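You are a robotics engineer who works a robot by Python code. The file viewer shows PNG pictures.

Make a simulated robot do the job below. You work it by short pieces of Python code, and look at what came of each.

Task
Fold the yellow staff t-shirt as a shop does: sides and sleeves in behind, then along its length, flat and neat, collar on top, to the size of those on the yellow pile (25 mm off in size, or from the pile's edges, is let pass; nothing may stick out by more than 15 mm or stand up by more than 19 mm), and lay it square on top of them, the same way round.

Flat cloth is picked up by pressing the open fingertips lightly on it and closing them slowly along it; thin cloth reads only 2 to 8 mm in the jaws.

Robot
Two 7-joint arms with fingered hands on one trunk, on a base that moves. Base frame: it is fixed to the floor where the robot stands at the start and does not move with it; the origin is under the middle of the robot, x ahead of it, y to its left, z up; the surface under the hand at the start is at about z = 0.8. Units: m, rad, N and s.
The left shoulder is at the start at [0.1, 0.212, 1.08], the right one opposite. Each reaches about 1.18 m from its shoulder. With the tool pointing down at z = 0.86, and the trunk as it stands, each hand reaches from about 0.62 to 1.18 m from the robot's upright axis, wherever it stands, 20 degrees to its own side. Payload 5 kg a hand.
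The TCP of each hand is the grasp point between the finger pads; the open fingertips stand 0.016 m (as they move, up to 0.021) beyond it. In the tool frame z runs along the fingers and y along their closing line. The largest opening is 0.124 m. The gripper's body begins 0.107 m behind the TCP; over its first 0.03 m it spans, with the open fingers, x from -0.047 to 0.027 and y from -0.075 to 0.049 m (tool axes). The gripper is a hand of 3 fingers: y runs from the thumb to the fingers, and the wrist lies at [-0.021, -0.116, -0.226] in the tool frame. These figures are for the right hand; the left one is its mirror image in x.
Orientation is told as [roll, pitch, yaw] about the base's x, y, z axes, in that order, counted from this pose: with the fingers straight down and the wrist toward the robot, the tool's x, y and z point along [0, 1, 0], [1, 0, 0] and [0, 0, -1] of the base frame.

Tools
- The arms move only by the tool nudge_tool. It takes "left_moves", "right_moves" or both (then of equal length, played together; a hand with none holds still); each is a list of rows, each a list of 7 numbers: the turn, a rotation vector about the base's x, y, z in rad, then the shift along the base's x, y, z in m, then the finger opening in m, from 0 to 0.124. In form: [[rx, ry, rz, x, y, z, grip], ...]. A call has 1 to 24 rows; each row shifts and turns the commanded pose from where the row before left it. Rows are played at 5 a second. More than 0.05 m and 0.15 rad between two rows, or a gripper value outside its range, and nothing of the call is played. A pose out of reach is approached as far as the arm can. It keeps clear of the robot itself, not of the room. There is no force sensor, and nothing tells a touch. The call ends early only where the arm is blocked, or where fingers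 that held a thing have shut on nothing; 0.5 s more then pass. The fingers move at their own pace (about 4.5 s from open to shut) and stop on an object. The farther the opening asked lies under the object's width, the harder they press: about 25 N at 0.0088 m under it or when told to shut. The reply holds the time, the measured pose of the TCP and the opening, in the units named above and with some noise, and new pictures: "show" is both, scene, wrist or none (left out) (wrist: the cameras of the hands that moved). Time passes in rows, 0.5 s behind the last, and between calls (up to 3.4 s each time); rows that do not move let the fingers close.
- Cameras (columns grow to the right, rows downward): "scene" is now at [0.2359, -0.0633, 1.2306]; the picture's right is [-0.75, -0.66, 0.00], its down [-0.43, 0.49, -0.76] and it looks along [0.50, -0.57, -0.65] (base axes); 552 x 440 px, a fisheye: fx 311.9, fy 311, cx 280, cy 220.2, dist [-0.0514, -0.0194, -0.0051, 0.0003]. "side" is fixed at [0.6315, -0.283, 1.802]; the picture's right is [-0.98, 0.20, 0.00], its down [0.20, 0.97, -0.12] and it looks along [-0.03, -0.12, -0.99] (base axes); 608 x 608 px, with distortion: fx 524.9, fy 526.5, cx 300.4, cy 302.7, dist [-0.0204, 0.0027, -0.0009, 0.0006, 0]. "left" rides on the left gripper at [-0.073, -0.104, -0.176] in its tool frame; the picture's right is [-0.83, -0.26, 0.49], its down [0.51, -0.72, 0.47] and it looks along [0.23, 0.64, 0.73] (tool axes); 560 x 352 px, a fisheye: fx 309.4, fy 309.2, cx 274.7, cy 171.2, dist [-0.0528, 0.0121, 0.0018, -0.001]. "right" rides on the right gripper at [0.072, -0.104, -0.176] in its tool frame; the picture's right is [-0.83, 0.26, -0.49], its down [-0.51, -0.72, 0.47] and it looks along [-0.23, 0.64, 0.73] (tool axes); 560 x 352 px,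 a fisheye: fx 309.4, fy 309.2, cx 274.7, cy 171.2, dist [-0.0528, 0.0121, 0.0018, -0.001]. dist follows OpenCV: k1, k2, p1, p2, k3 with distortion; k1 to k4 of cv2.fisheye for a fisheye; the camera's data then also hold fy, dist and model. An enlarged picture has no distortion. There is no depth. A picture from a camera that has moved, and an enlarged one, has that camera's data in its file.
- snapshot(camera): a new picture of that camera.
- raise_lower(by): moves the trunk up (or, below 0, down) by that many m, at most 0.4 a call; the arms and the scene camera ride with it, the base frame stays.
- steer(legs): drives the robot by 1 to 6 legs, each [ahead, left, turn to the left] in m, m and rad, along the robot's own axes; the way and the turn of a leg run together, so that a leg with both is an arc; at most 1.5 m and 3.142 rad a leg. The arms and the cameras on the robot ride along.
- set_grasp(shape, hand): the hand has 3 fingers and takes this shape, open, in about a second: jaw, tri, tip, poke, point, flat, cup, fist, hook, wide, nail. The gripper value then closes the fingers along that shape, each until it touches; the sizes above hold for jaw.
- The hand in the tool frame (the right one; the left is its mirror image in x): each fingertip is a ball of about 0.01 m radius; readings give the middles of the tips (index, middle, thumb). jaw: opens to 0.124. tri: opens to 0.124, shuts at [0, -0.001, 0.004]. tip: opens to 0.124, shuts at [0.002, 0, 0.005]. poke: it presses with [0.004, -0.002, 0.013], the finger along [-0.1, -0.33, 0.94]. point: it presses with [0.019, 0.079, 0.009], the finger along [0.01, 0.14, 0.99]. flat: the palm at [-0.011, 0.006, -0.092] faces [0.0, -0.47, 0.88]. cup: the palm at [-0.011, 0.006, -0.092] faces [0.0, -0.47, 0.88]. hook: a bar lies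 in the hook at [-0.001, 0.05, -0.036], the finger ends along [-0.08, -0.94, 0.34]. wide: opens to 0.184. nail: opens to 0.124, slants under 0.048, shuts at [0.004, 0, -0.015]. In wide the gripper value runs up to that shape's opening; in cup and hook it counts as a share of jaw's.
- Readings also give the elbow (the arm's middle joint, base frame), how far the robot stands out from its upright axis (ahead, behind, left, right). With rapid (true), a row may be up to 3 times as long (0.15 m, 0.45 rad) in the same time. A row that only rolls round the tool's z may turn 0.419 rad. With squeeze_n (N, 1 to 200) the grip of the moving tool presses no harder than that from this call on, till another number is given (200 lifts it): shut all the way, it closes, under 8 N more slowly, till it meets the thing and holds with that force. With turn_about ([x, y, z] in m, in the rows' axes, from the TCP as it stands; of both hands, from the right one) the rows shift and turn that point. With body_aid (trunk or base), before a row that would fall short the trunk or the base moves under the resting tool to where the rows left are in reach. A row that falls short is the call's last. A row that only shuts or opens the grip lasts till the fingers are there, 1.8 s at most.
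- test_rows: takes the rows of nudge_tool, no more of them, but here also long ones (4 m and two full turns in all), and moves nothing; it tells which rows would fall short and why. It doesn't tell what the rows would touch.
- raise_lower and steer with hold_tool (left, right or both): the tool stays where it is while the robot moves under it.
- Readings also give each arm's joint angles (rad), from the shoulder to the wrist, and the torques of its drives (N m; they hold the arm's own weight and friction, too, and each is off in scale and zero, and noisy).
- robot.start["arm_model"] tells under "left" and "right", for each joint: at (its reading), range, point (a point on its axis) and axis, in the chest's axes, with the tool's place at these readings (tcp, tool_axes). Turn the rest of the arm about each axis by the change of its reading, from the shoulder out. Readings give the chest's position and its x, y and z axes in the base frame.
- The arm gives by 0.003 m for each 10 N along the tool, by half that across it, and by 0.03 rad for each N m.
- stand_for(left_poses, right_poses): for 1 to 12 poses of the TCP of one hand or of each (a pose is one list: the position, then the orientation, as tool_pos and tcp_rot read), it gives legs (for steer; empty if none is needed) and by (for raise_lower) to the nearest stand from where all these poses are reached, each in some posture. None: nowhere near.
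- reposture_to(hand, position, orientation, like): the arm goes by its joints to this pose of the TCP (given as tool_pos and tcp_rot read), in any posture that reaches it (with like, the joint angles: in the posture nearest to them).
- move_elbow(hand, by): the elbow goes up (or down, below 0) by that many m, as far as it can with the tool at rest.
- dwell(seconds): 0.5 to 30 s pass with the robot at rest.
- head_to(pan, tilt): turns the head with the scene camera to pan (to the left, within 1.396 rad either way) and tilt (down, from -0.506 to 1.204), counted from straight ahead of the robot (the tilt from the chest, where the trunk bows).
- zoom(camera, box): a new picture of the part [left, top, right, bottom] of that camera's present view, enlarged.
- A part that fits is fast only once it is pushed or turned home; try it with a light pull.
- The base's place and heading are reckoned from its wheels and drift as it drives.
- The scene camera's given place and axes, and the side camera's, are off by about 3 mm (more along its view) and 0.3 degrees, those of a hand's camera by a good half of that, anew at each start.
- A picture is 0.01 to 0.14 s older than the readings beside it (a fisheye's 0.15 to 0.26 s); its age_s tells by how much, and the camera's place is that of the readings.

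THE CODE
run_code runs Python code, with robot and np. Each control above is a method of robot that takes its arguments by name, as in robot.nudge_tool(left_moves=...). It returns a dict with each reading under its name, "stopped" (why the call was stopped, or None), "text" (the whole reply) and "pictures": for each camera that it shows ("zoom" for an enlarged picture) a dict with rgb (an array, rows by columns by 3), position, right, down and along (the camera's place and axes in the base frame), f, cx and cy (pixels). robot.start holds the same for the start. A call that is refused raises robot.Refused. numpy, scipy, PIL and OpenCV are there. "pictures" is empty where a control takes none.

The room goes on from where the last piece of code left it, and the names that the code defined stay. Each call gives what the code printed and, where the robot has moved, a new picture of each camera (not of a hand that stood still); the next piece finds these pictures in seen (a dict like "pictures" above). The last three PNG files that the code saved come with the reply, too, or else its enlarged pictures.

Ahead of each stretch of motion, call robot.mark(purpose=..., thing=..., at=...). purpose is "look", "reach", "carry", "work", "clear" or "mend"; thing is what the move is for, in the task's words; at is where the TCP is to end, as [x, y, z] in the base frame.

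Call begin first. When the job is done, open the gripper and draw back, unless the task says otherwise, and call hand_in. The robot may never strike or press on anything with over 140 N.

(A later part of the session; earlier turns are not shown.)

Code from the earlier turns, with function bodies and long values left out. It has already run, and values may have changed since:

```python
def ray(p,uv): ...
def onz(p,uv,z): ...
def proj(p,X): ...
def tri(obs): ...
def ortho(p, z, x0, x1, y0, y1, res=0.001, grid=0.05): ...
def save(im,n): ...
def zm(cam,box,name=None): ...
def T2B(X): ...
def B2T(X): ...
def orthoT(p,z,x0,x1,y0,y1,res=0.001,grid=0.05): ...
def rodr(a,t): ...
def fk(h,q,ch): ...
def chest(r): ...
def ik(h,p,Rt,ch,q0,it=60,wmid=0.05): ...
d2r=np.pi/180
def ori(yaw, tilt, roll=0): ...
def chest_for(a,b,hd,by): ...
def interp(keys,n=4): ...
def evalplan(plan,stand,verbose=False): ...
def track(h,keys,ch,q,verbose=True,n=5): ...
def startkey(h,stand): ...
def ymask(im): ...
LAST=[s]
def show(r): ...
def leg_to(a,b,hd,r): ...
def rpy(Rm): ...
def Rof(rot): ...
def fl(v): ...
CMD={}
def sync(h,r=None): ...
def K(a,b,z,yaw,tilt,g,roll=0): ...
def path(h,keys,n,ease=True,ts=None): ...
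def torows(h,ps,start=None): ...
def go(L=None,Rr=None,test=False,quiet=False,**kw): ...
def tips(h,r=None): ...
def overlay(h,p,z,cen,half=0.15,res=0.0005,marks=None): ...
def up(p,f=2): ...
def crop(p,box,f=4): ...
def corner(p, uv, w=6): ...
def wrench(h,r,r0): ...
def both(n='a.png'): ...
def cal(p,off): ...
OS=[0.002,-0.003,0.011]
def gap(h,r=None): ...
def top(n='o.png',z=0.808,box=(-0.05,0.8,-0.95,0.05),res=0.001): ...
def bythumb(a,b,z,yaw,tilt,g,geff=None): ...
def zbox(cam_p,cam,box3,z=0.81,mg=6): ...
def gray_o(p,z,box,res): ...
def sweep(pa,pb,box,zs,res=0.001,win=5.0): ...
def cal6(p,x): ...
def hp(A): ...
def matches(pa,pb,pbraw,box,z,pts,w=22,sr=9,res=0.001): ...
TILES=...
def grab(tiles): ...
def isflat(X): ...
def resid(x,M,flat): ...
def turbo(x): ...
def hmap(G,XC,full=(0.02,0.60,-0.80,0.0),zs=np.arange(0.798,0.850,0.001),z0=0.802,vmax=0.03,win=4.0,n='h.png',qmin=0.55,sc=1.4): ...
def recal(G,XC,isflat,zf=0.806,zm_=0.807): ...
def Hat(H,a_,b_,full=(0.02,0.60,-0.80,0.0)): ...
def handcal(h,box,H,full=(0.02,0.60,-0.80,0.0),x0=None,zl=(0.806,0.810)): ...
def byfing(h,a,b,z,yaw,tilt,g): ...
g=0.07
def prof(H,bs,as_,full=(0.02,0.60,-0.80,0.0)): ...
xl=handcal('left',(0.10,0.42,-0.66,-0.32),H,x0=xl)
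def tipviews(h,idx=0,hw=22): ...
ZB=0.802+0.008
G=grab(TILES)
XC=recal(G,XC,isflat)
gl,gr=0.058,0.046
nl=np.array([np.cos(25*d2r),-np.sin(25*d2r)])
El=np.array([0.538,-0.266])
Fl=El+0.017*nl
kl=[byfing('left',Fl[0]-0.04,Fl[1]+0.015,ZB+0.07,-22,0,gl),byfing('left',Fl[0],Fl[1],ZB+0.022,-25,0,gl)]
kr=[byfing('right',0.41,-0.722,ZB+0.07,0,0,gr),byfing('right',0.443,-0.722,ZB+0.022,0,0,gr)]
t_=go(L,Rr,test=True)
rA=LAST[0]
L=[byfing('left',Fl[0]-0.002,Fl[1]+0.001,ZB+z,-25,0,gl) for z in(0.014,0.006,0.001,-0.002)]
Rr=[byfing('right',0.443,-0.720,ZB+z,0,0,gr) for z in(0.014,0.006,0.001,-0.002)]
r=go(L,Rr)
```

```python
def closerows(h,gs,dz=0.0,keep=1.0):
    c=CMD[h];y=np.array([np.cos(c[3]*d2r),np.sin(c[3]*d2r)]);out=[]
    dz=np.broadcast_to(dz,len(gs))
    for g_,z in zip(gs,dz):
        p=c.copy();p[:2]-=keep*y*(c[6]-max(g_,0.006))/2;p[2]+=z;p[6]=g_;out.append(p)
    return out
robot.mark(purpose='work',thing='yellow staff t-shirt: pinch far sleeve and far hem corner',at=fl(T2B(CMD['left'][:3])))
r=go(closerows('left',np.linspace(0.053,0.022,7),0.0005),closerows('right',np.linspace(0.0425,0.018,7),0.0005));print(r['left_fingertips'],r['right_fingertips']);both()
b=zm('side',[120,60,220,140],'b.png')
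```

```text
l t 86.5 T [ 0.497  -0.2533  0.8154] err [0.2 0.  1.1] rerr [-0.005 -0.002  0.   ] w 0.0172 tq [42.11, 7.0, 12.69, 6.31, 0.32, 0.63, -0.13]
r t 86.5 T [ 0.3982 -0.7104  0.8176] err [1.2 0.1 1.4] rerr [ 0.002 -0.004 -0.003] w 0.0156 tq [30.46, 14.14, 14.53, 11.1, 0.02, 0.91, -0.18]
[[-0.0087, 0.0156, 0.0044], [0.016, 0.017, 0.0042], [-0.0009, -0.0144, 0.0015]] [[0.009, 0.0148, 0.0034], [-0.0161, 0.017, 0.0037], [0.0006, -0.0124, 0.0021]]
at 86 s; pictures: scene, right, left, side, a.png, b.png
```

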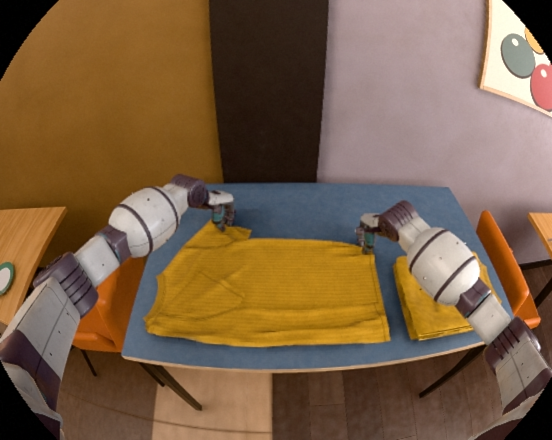

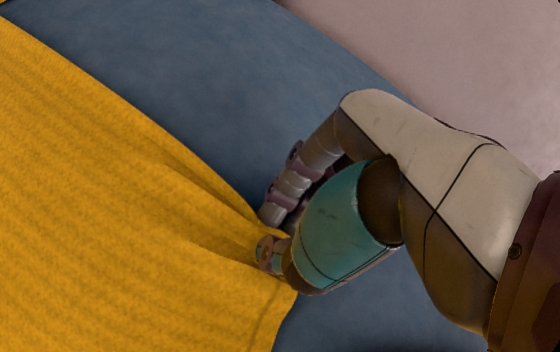

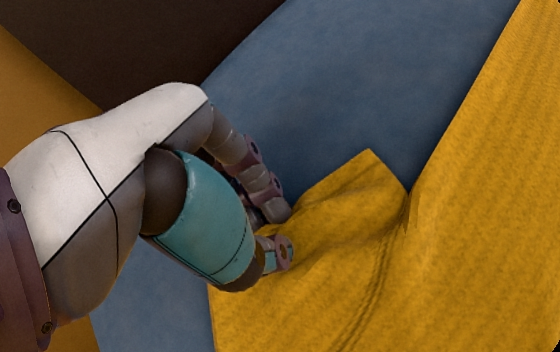

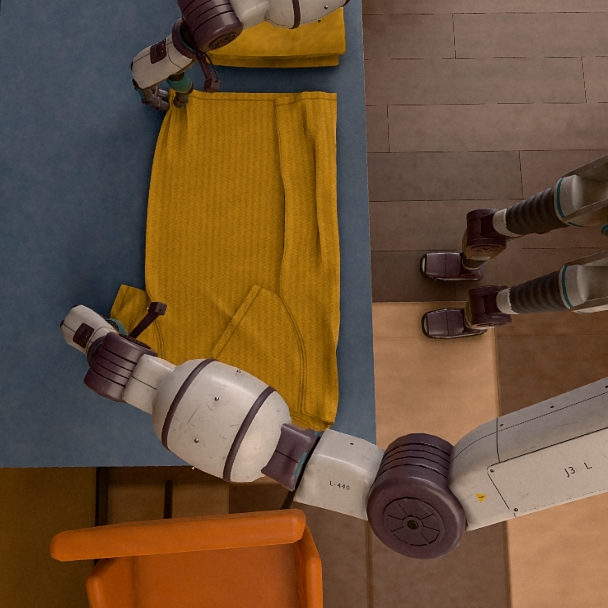

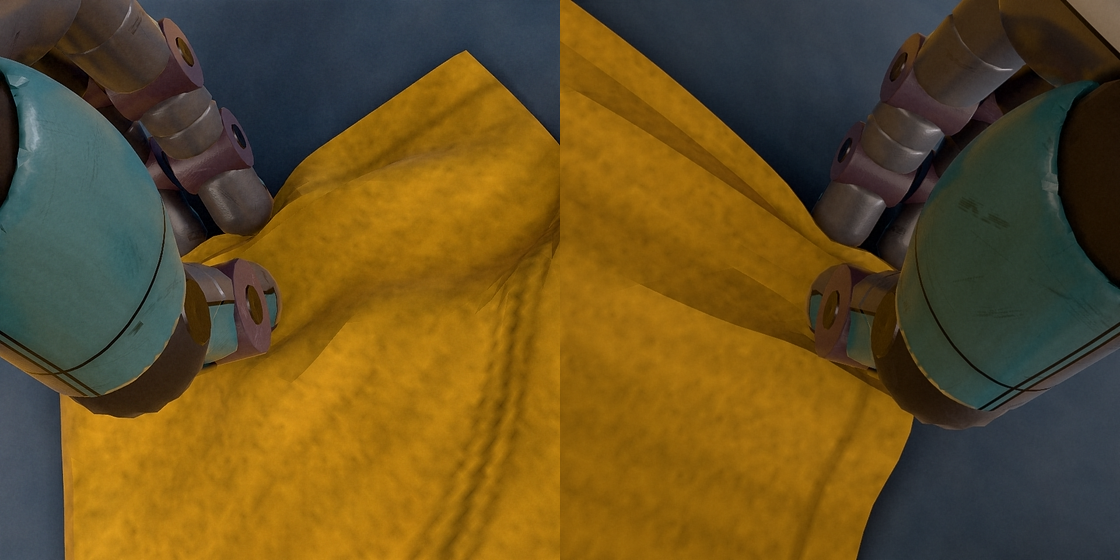

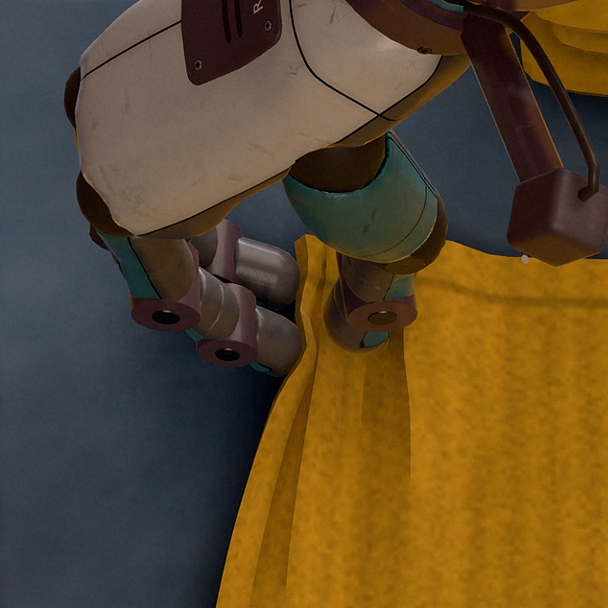

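```python
r=go(closerows('left',[0.016,0.012,0,0],[-0.001,-0.002,-0.0025,-0.0025],0.6),closerows('right',[0.014,0.010,0,0],[-0.001,-0.002,-0.0025,-0.0025],0.6));print(r['left_fingertips'],r['right_fingertips'],gap('left'),gap('right'));both()
b=zm('side',[130,65,210,135],'b.png')
```

```text
l t 87.8 T [ 0.4925 -0.2518  0.8152] err [ 0.  -0.6  3.4] rerr [-0.007 -0.005  0.002] w 0.0082 tq [38.01, 7.39, 11.21, 5.34, 0.34, 0.14, -0.2]
r t 87.8 T [ 0.3939 -0.7102  0.8166] err [0.5 0.3 2.9] rerr [ 0.004 -0.005 -0.003] w 0.0082 tq [27.62, 14.65, 13.55, 10.32, -0.04, 0.9, -0.18]
[[-0.0098, 0.0112, 0.0032], [0.0163, 0.0089, 0.0029], [-0.0001, -0.0078, 0.0006]] [[0.0079, 0.0104, 0.004], [-0.0146, 0.0087, 0.0016], [0.0011, -0.0056, 0.0012]] [21.5 23.5] [17.6 21.2]
at 88 s; pictures: scene, right, left, side, a.png, b.png
```

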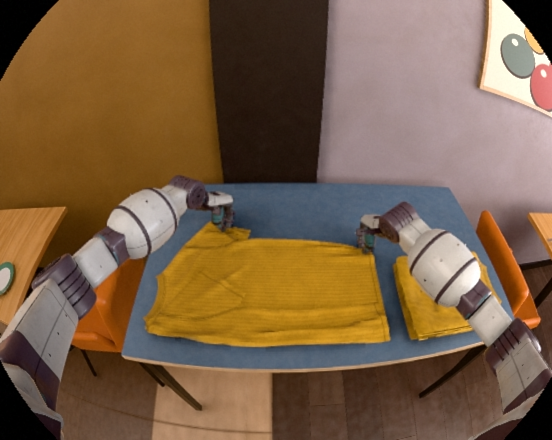

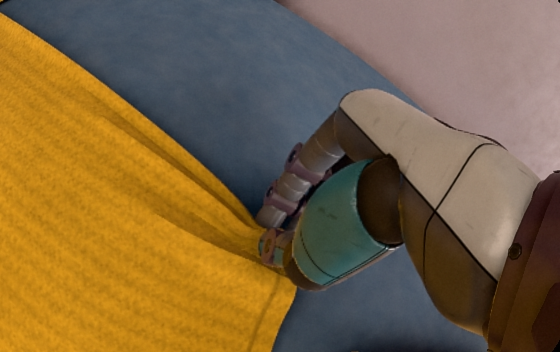

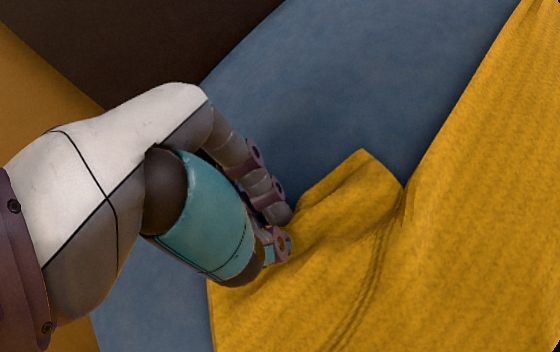

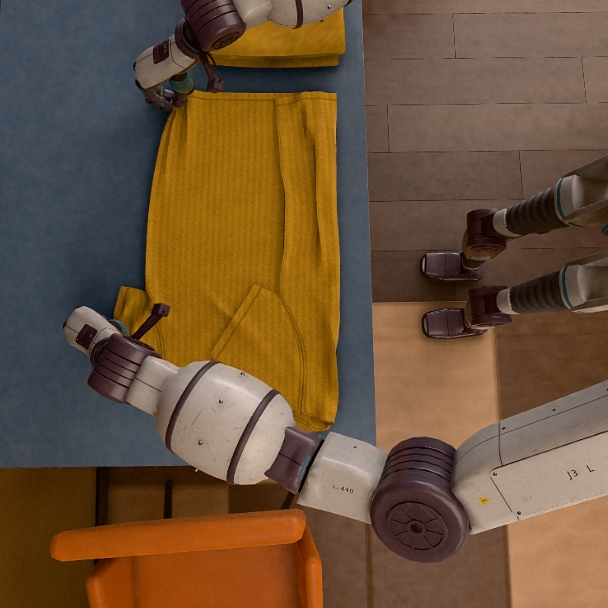

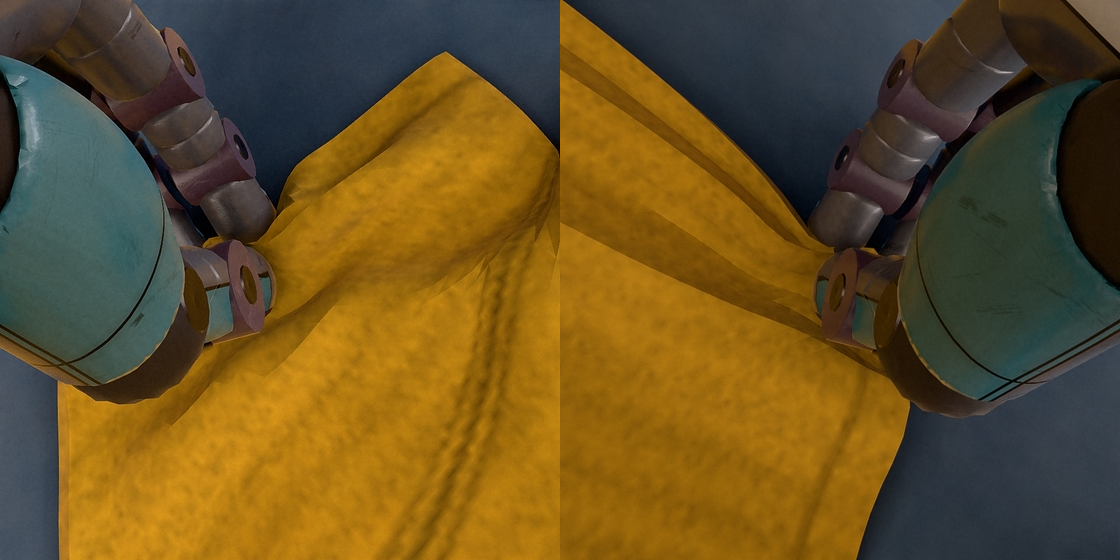

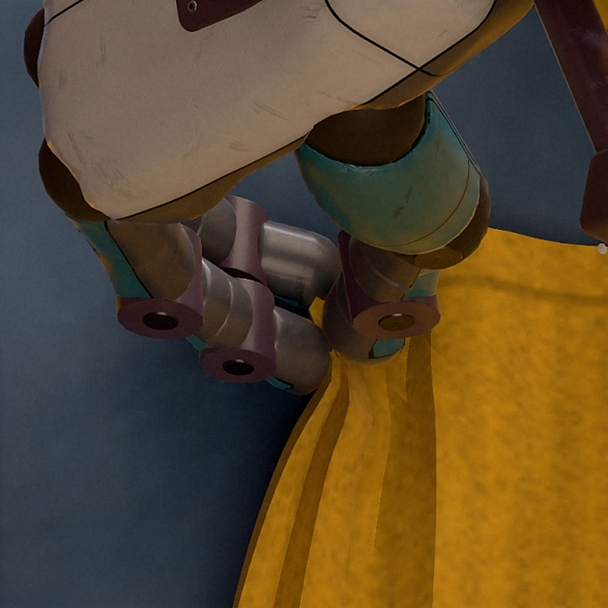

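```python
robot.mark(purpose='work',thing='yellow staff t-shirt: fold the second side and sleeve in',at=fl(T2B([0.17,-0.25,0.835])))
kl=[K(0.488,-0.252,0.86,-23,3,0),K(0.45,-0.253,0.93,-16,10,0),K(0.37,-0.255,0.97,-8,18,0)]
kr=[K(0.394,-0.710,0.838,0,3,0),K(0.382,-0.710,0.872,0,10,0),K(0.348,-0.710,0.89,0,18,0)]
ts=[0,0.25,0.62,1]
r=go(path('left',kl,13,ts=ts),path('right',kr,13,ts=ts));print(gap('left'),gap('right'));top();both();
```

```text
l t 91.1 T [ 0.3704 -0.2545  0.9711] err [0.4 0.5 1.1] rerr [-0.006 -0.006  0.001] w 0.0023 tq [32.62, 12.67, 17.11, 7.58, -0.73, 1.1, -0.07]
r t 91.1 T [ 0.3492 -0.7099  0.8903] err [1.2 0.1 0.3] rerr [ 0.    -0.007  0.001] w 0.0059 tq [24.22, 19.12, 16.64, 13.0, -0.5, 1.45, 0.01]
[20.4 21.5] [19.3 20.7]
at 91 s; pictures: scene, right, left, side, o.png, a.png
```

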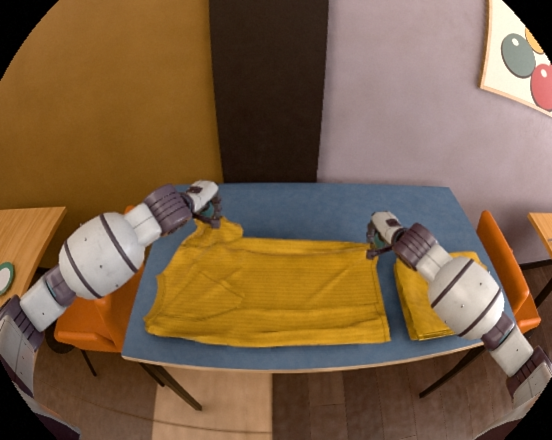

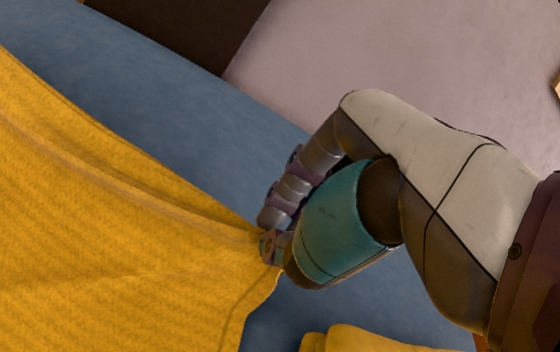

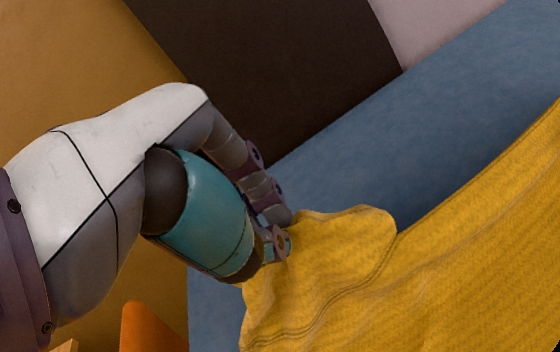

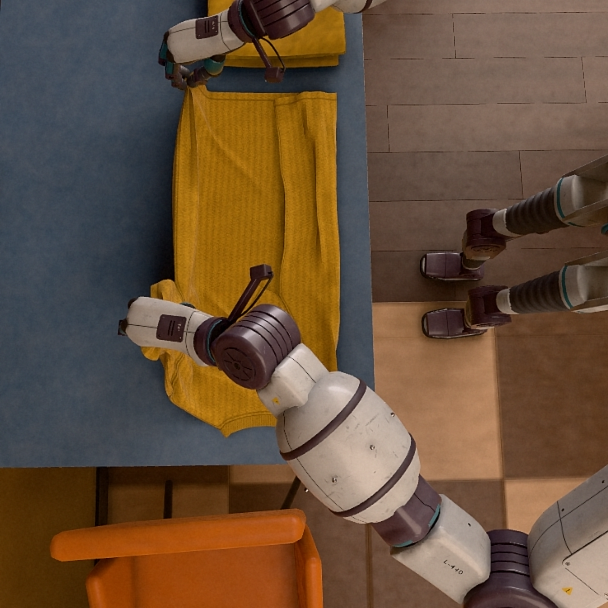

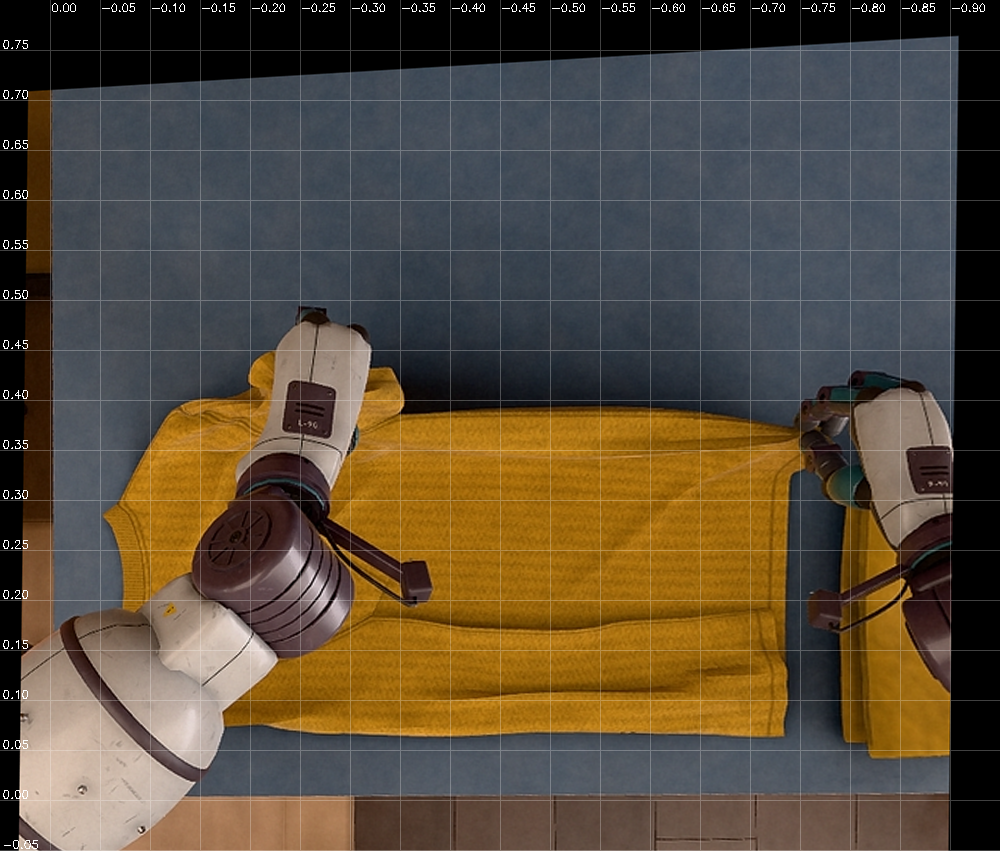

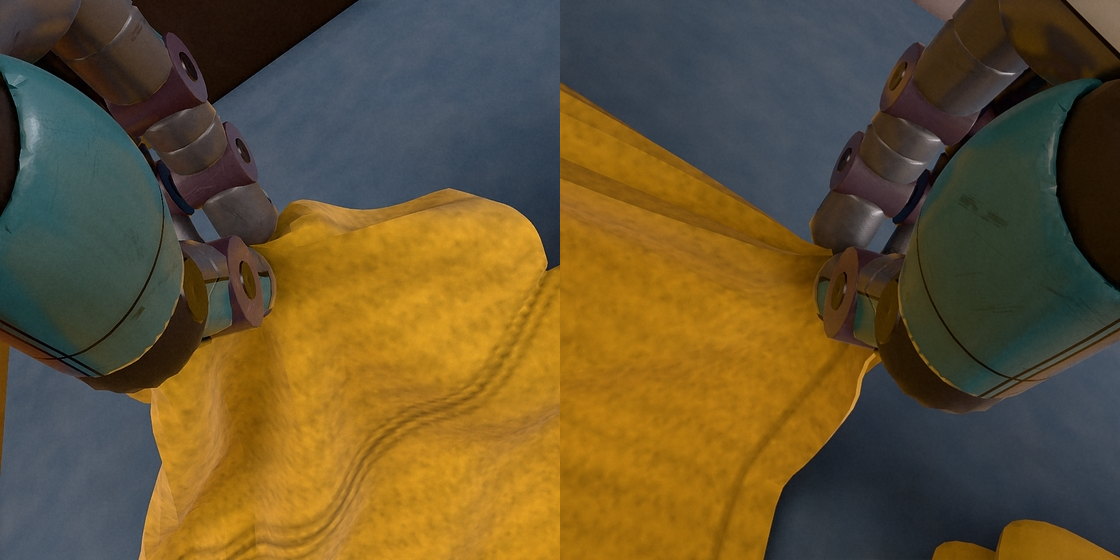

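```python
kl=[K(0.28,-0.257,0.95,-2,25,0),K(0.205,-0.258,0.885,3,32,0)]
kr=[K(0.31,-0.712,0.878,0,25,0),K(0.275,-0.713,0.852,0,32,0)]
ts=[0,0.5,1]
r=go(path('left',kl,10,ts=ts),path('right',kr,10,ts=ts));print(gap('left'),gap('right'));top();both()
c=zm('scene',[130,190,410,370],'c.png')
```

```text
l t 93.8 T [ 0.2055 -0.2584  0.8859] err [ 0.5 -0.4  0.9] rerr [-0.008  0.001 -0.004] w 0.0023 tq [17.86, 14.72, 12.42, 11.23, -1.34, 0.37, -0.06]
r t 93.8 T [ 0.276  -0.7132  0.852 ] err [ 1.  -0.2  0. ] rerr [-0.004 -0.001 -0.004] w 0.0059 tq [15.25, 19.57, 14.28, 14.96, -0.76, 1.1, -0.07]
[19.6 21.4] [18.6 20.3]
at 94 s; pictures: scene, right, left, side, o.png, a.png, c.png
```

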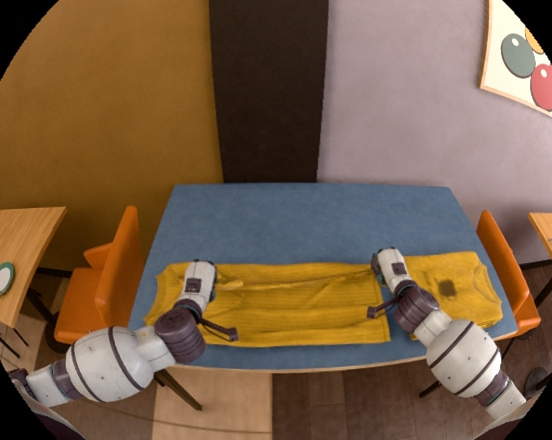

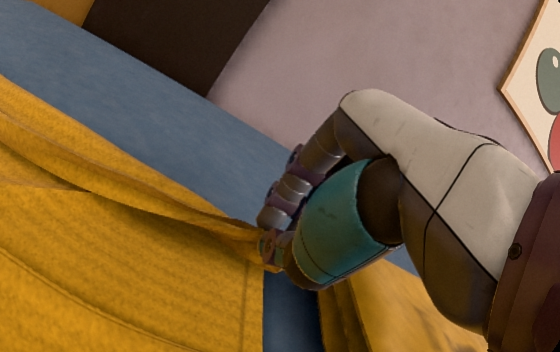

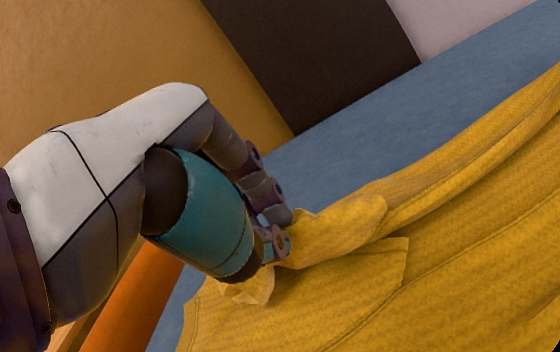

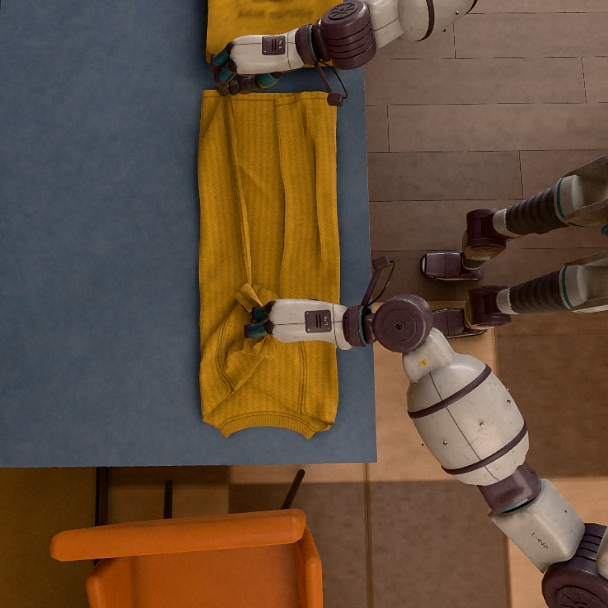

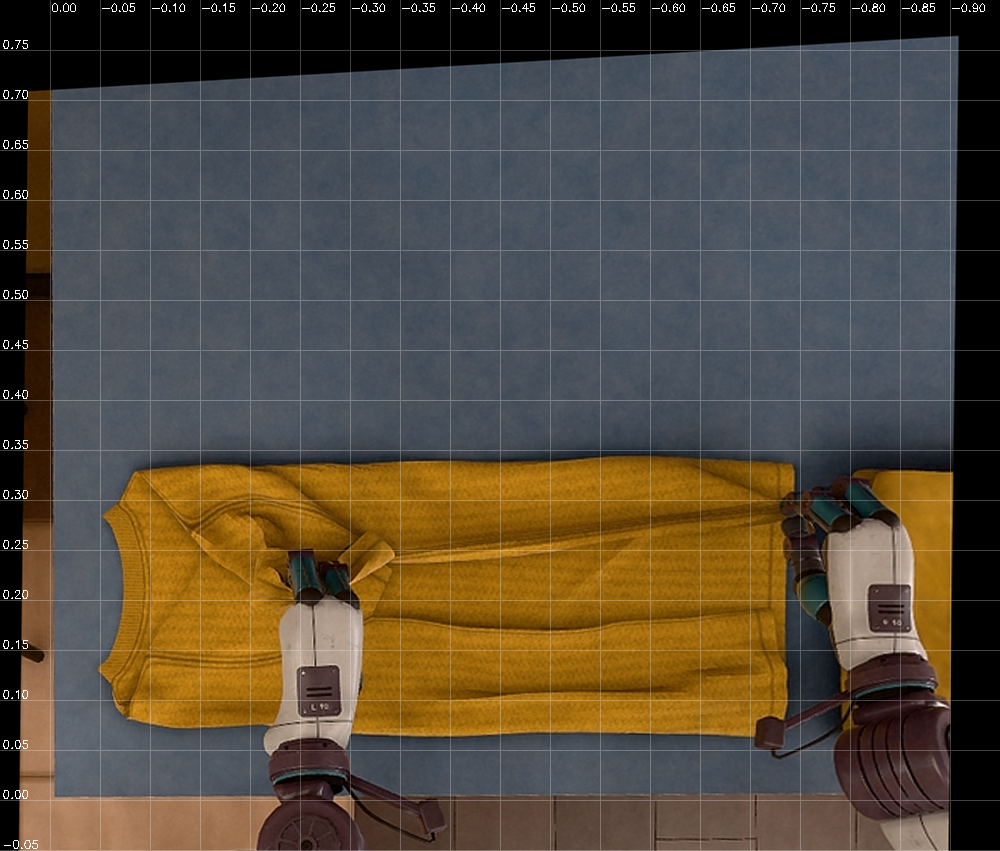

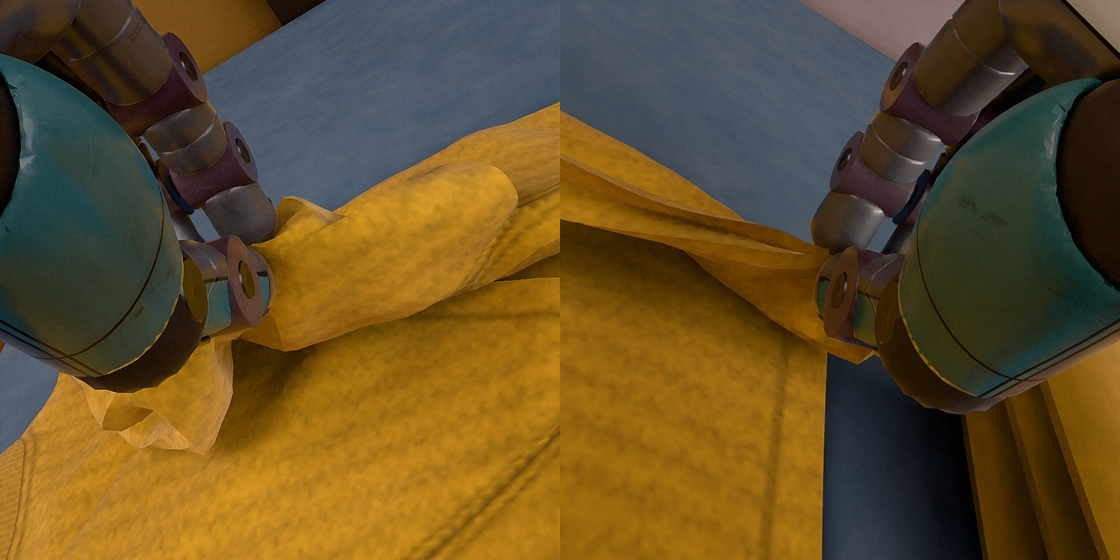

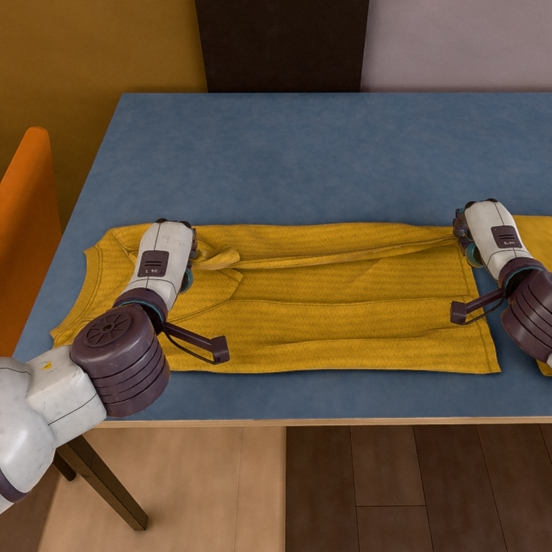

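```python
L=list(path('left',[K(0.197,-0.258,0.838,3,35,0)],5));Rr=list(path('right',[K(0.266,-0.714,0.829,0,35,0)],5))
r=go(L,Rr);top('o1.png');print(tips('left'),tips('right'))
robot.mark(purpose='clear',thing='yellow staff t-shirt: let go of the second side',at=fl(T2B([0.17,-0.258,0.86])))
n=11;t=np.arange(1,n+1)/n
L=[bythumb(0.190-0.065*u**1.2,-0.258,0.832,3,35-10*u,0.008+0.055*u) for u in t]
Rr=[bythumb(0.258-0.05*u**1.2,-0.714,0.823,0,35-10*u,0.008+0.055*u) for u in t]
r=go(L,Rr);top();both();
```

```text
l t 95.7 T [ 0.1968 -0.2573  0.8388] err [-0.2  0.7  0.8] rerr [-0.002 -0.    -0.004] w 0.0023 tq [16.29, 15.54, 11.46, 12.25, -1.26, 0.19, -0.05]
r t 95.7 T [ 0.2667 -0.7144  0.8291] err [ 0.7 -0.4  0.1] rerr [-0.002 -0.003 -0.   ] w 0.0059 tq [13.7, 19.16, 13.17, 15.57, -0.5, 1.04, -0.02]
[[ 0.2093 -0.2644  0.841 ]
 [ 0.205  -0.242   0.8401]
 [ 0.1926 -0.2579  0.8332]] [[ 0.2775 -0.7065  0.8318]
 [ 0.2743 -0.7291  0.833 ]
 [ 0.2622 -0.7148  0.8251]]
l t 98.3 T [ 0.1612 -0.2558  0.8525] err [0.4 0.3 0.5] rerr [-0.002 -0.002 -0.004] w 0.0538 tq [16.27, 15.5, 11.33, 11.98, -1.27, 0.46, -0.02]
r t 98.3 T [ 0.2449 -0.7147  0.8428] err [ 1.  -0.7 -0.2] rerr [-0.003 -0.009  0.001] w 0.0589 tq [15.78, 21.08, 14.61, 14.49, -0.62, 1.24, -0.06]
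at 98 s; pictures: scene, right, left, side, o1.png, o.png, a.png
```

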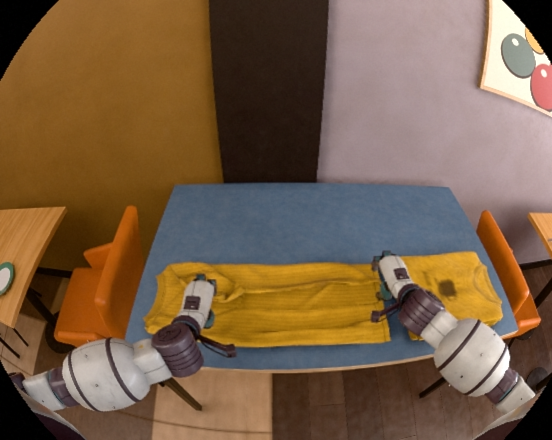

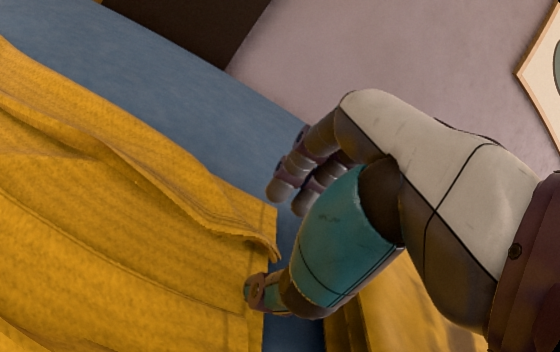

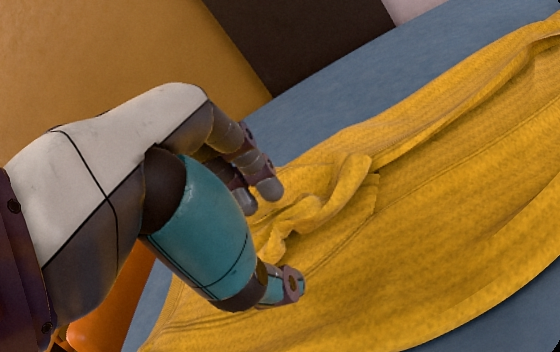

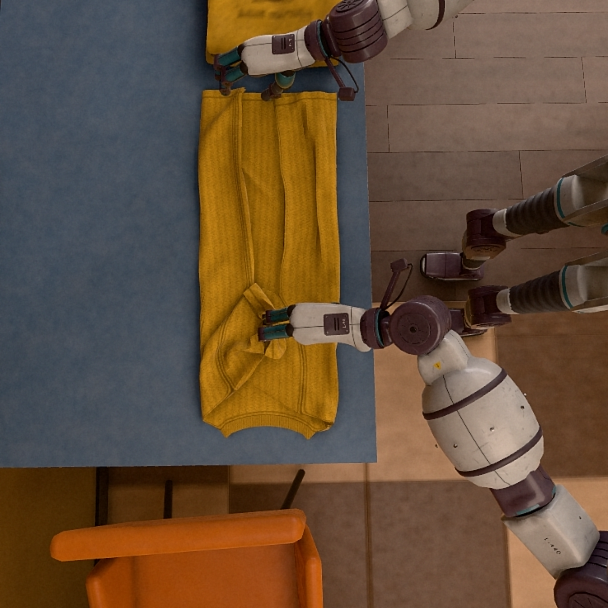

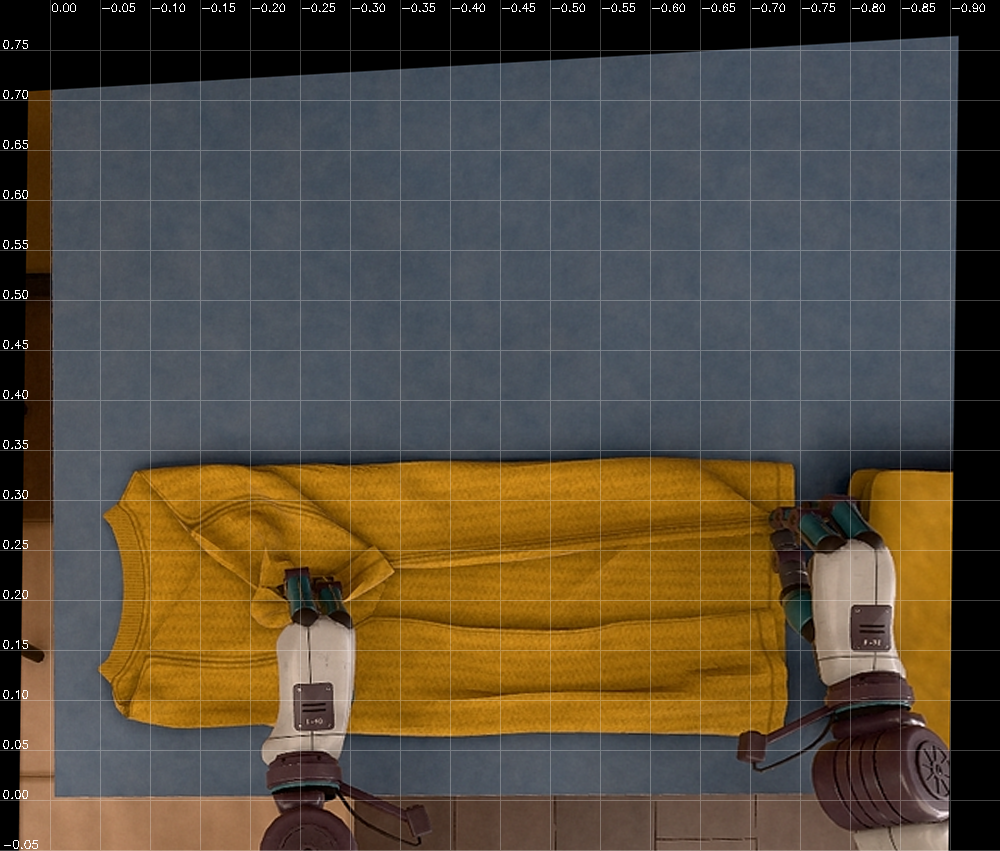

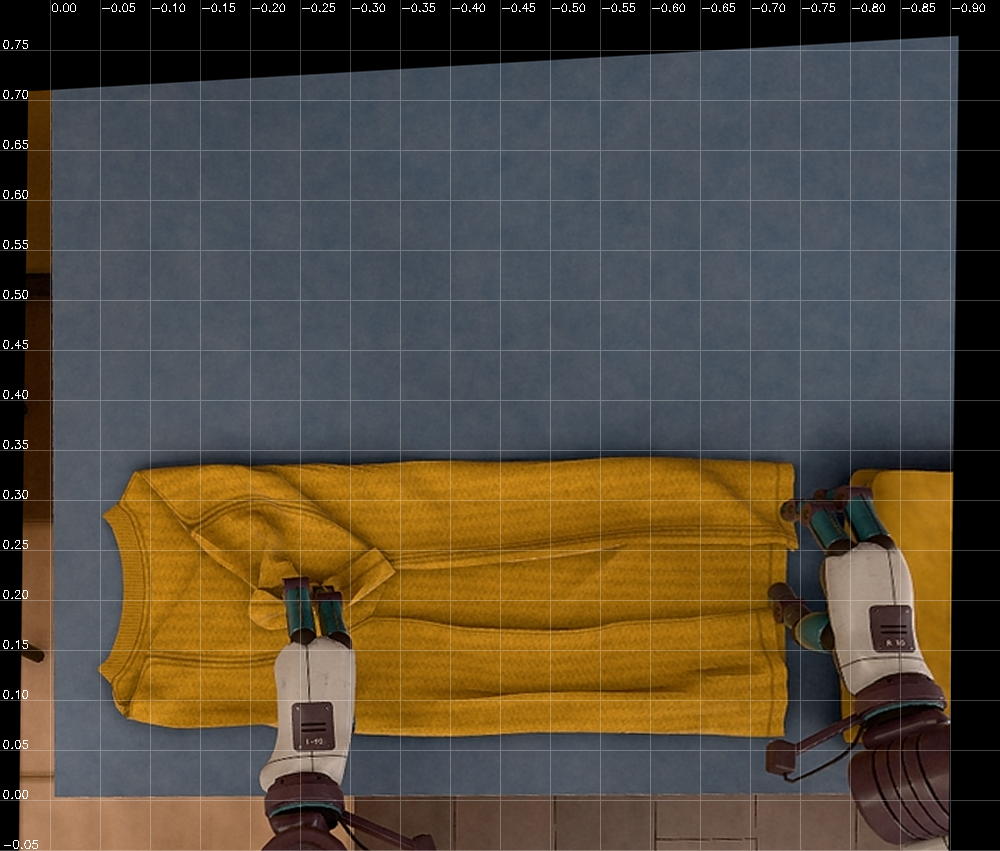

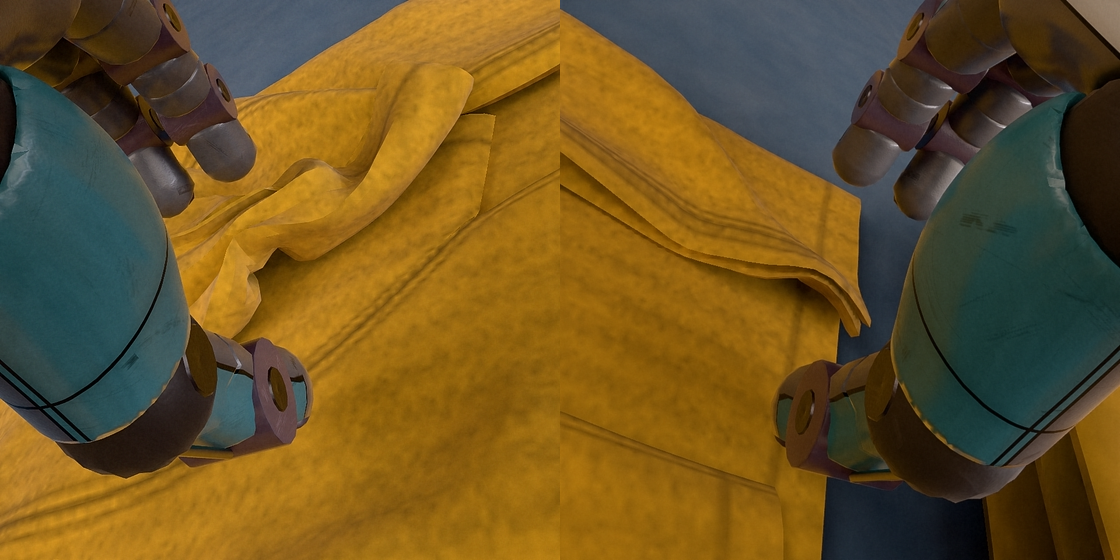

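```python
a=zm('left',[240,130,400,290],'a.png');b=zm('side',[195,270,325,400],'b.png');c=zm('scene',[165,250,255,340],'c.png')
```

```text
at 98 s; pictures: a.png, b.png, c.png
```

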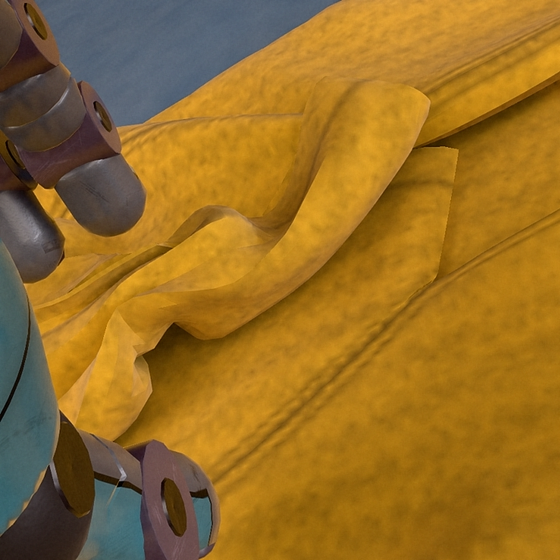

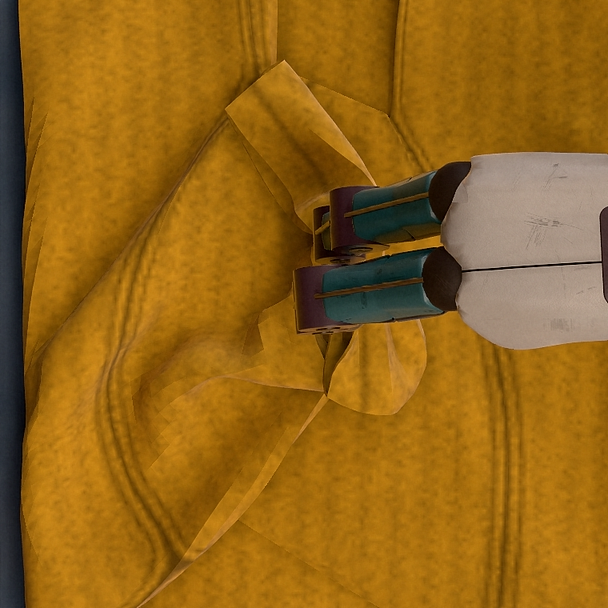

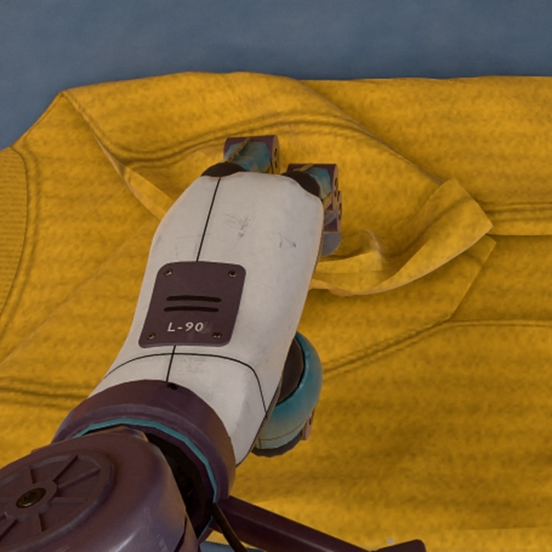

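```python
A=cal6(a,xl);B=cal(b,OS);C=cal6(c,XC)
for n_,o in {'lowcorner':[(A,(318,80)),(B,(226,108)),(C,(452,180))],'foldend':[(A,(431,99)),(B,(286,61)),(C,(492,226))],'sl1corner':[(A,(458,149)),(C,(495,241))],'edge bump':[(A,(210,206)),(C,(362,230))],'fold mid':[(A,(215,339)),(C,(352,296))]}.items():
    X,e=tri(o);print(n_,B2T(X),e)
print(B2T(onz(B,[(327,395),(425,365),(390,414),(225,378),(262,315),(185,555),(110,400)],0.83)))
```

```text
lowcorner [ 0.2485 -0.3184  0.8385] [array([ 6.5, -4.3]), array([1. , 4.2]), array([-1.2, -0.6])]
foldend [ 0.226  -0.3406  0.8285] [array([-0.1, -1.3]), array([-0.9, -0.1]), array([-0.5,  1.1])]
sl1corner [ 0.2333 -0.3401  0.805 ] [array([0., 0.]), array([-0.1, -0. ])]
edge bump [ 0.2198 -0.2754  0.8354] [array([ 0.7, -0.5]), array([-0.6,  0.1])]
fold mid [ 0.1909 -0.2676  0.8177] [array([ 13.8, -12.1]), array([-9.4,  3.2])]
[[ 0.2094 -0.205   0.83  ]
 [ 0.1702 -0.2164  0.83  ]
 [ 0.1843 -0.1971  0.83  ]
 [ 0.2501 -0.2122  0.83  ]
 [ 0.2353 -0.2372  0.83  ]
 [ 0.2659 -0.1426  0.83  ]
 [ 0.2961 -0.2041  0.83  ]]
at 98 s; pictures: none, as the robot has not moved
```

```python
g=0.06;CMD['left'][6]=0.063
robot.mark(purpose='mend',thing='yellow staff t-shirt: unfold the turned-back cuff',at=fl(T2B(byfing('left',0.15,-0.285,ZB+0.018,15,-10,g)[:3])))
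kl=[byfing('left',0.225,-0.25,ZB+0.06,8,8,g),byfing('left',0.256,-0.245,ZB+0.045,15,-10,g),byfing('left',0.255,-0.246,ZB+0.025,15,-10,g)]
L=list(path('left',kl,10,ts=[0,0.4,0.78,1]))
L+=[byfing('left',0.255-0.11*u,-0.246-0.04*u,ZB+0.023-0.005*u,15,-10,g) for u in np.arange(1,11)/10]
t_=go(L,None,test=True)
if 'every row' in t_['text']:
    r=go(L,None);top();a=zm('left',[220,100,440,320],'a.png');c=zm('scene',[165,250,255,340],'c.png')
```

```text
left 20 max step [0.015 0.144]
every row is in reach
left fingertips at the last pose, as now bent (base frame): [[0.613, -0.406, 0.829], [0.612, -0.381, 0.829], [0.533, -0.403, 0.844]]
l t 103.0 T [ 0.1067 -0.3013  0.8413] err [-0.5  0.   0.6] rerr [-0.004 -0.005  0.002] w 0.0605 tq [20.8, 11.43, 11.92, 10.59, -0.69, 0.41, -0.11]
at 103 s; pictures: scene, left, side, o.png, a.png, c.png
```

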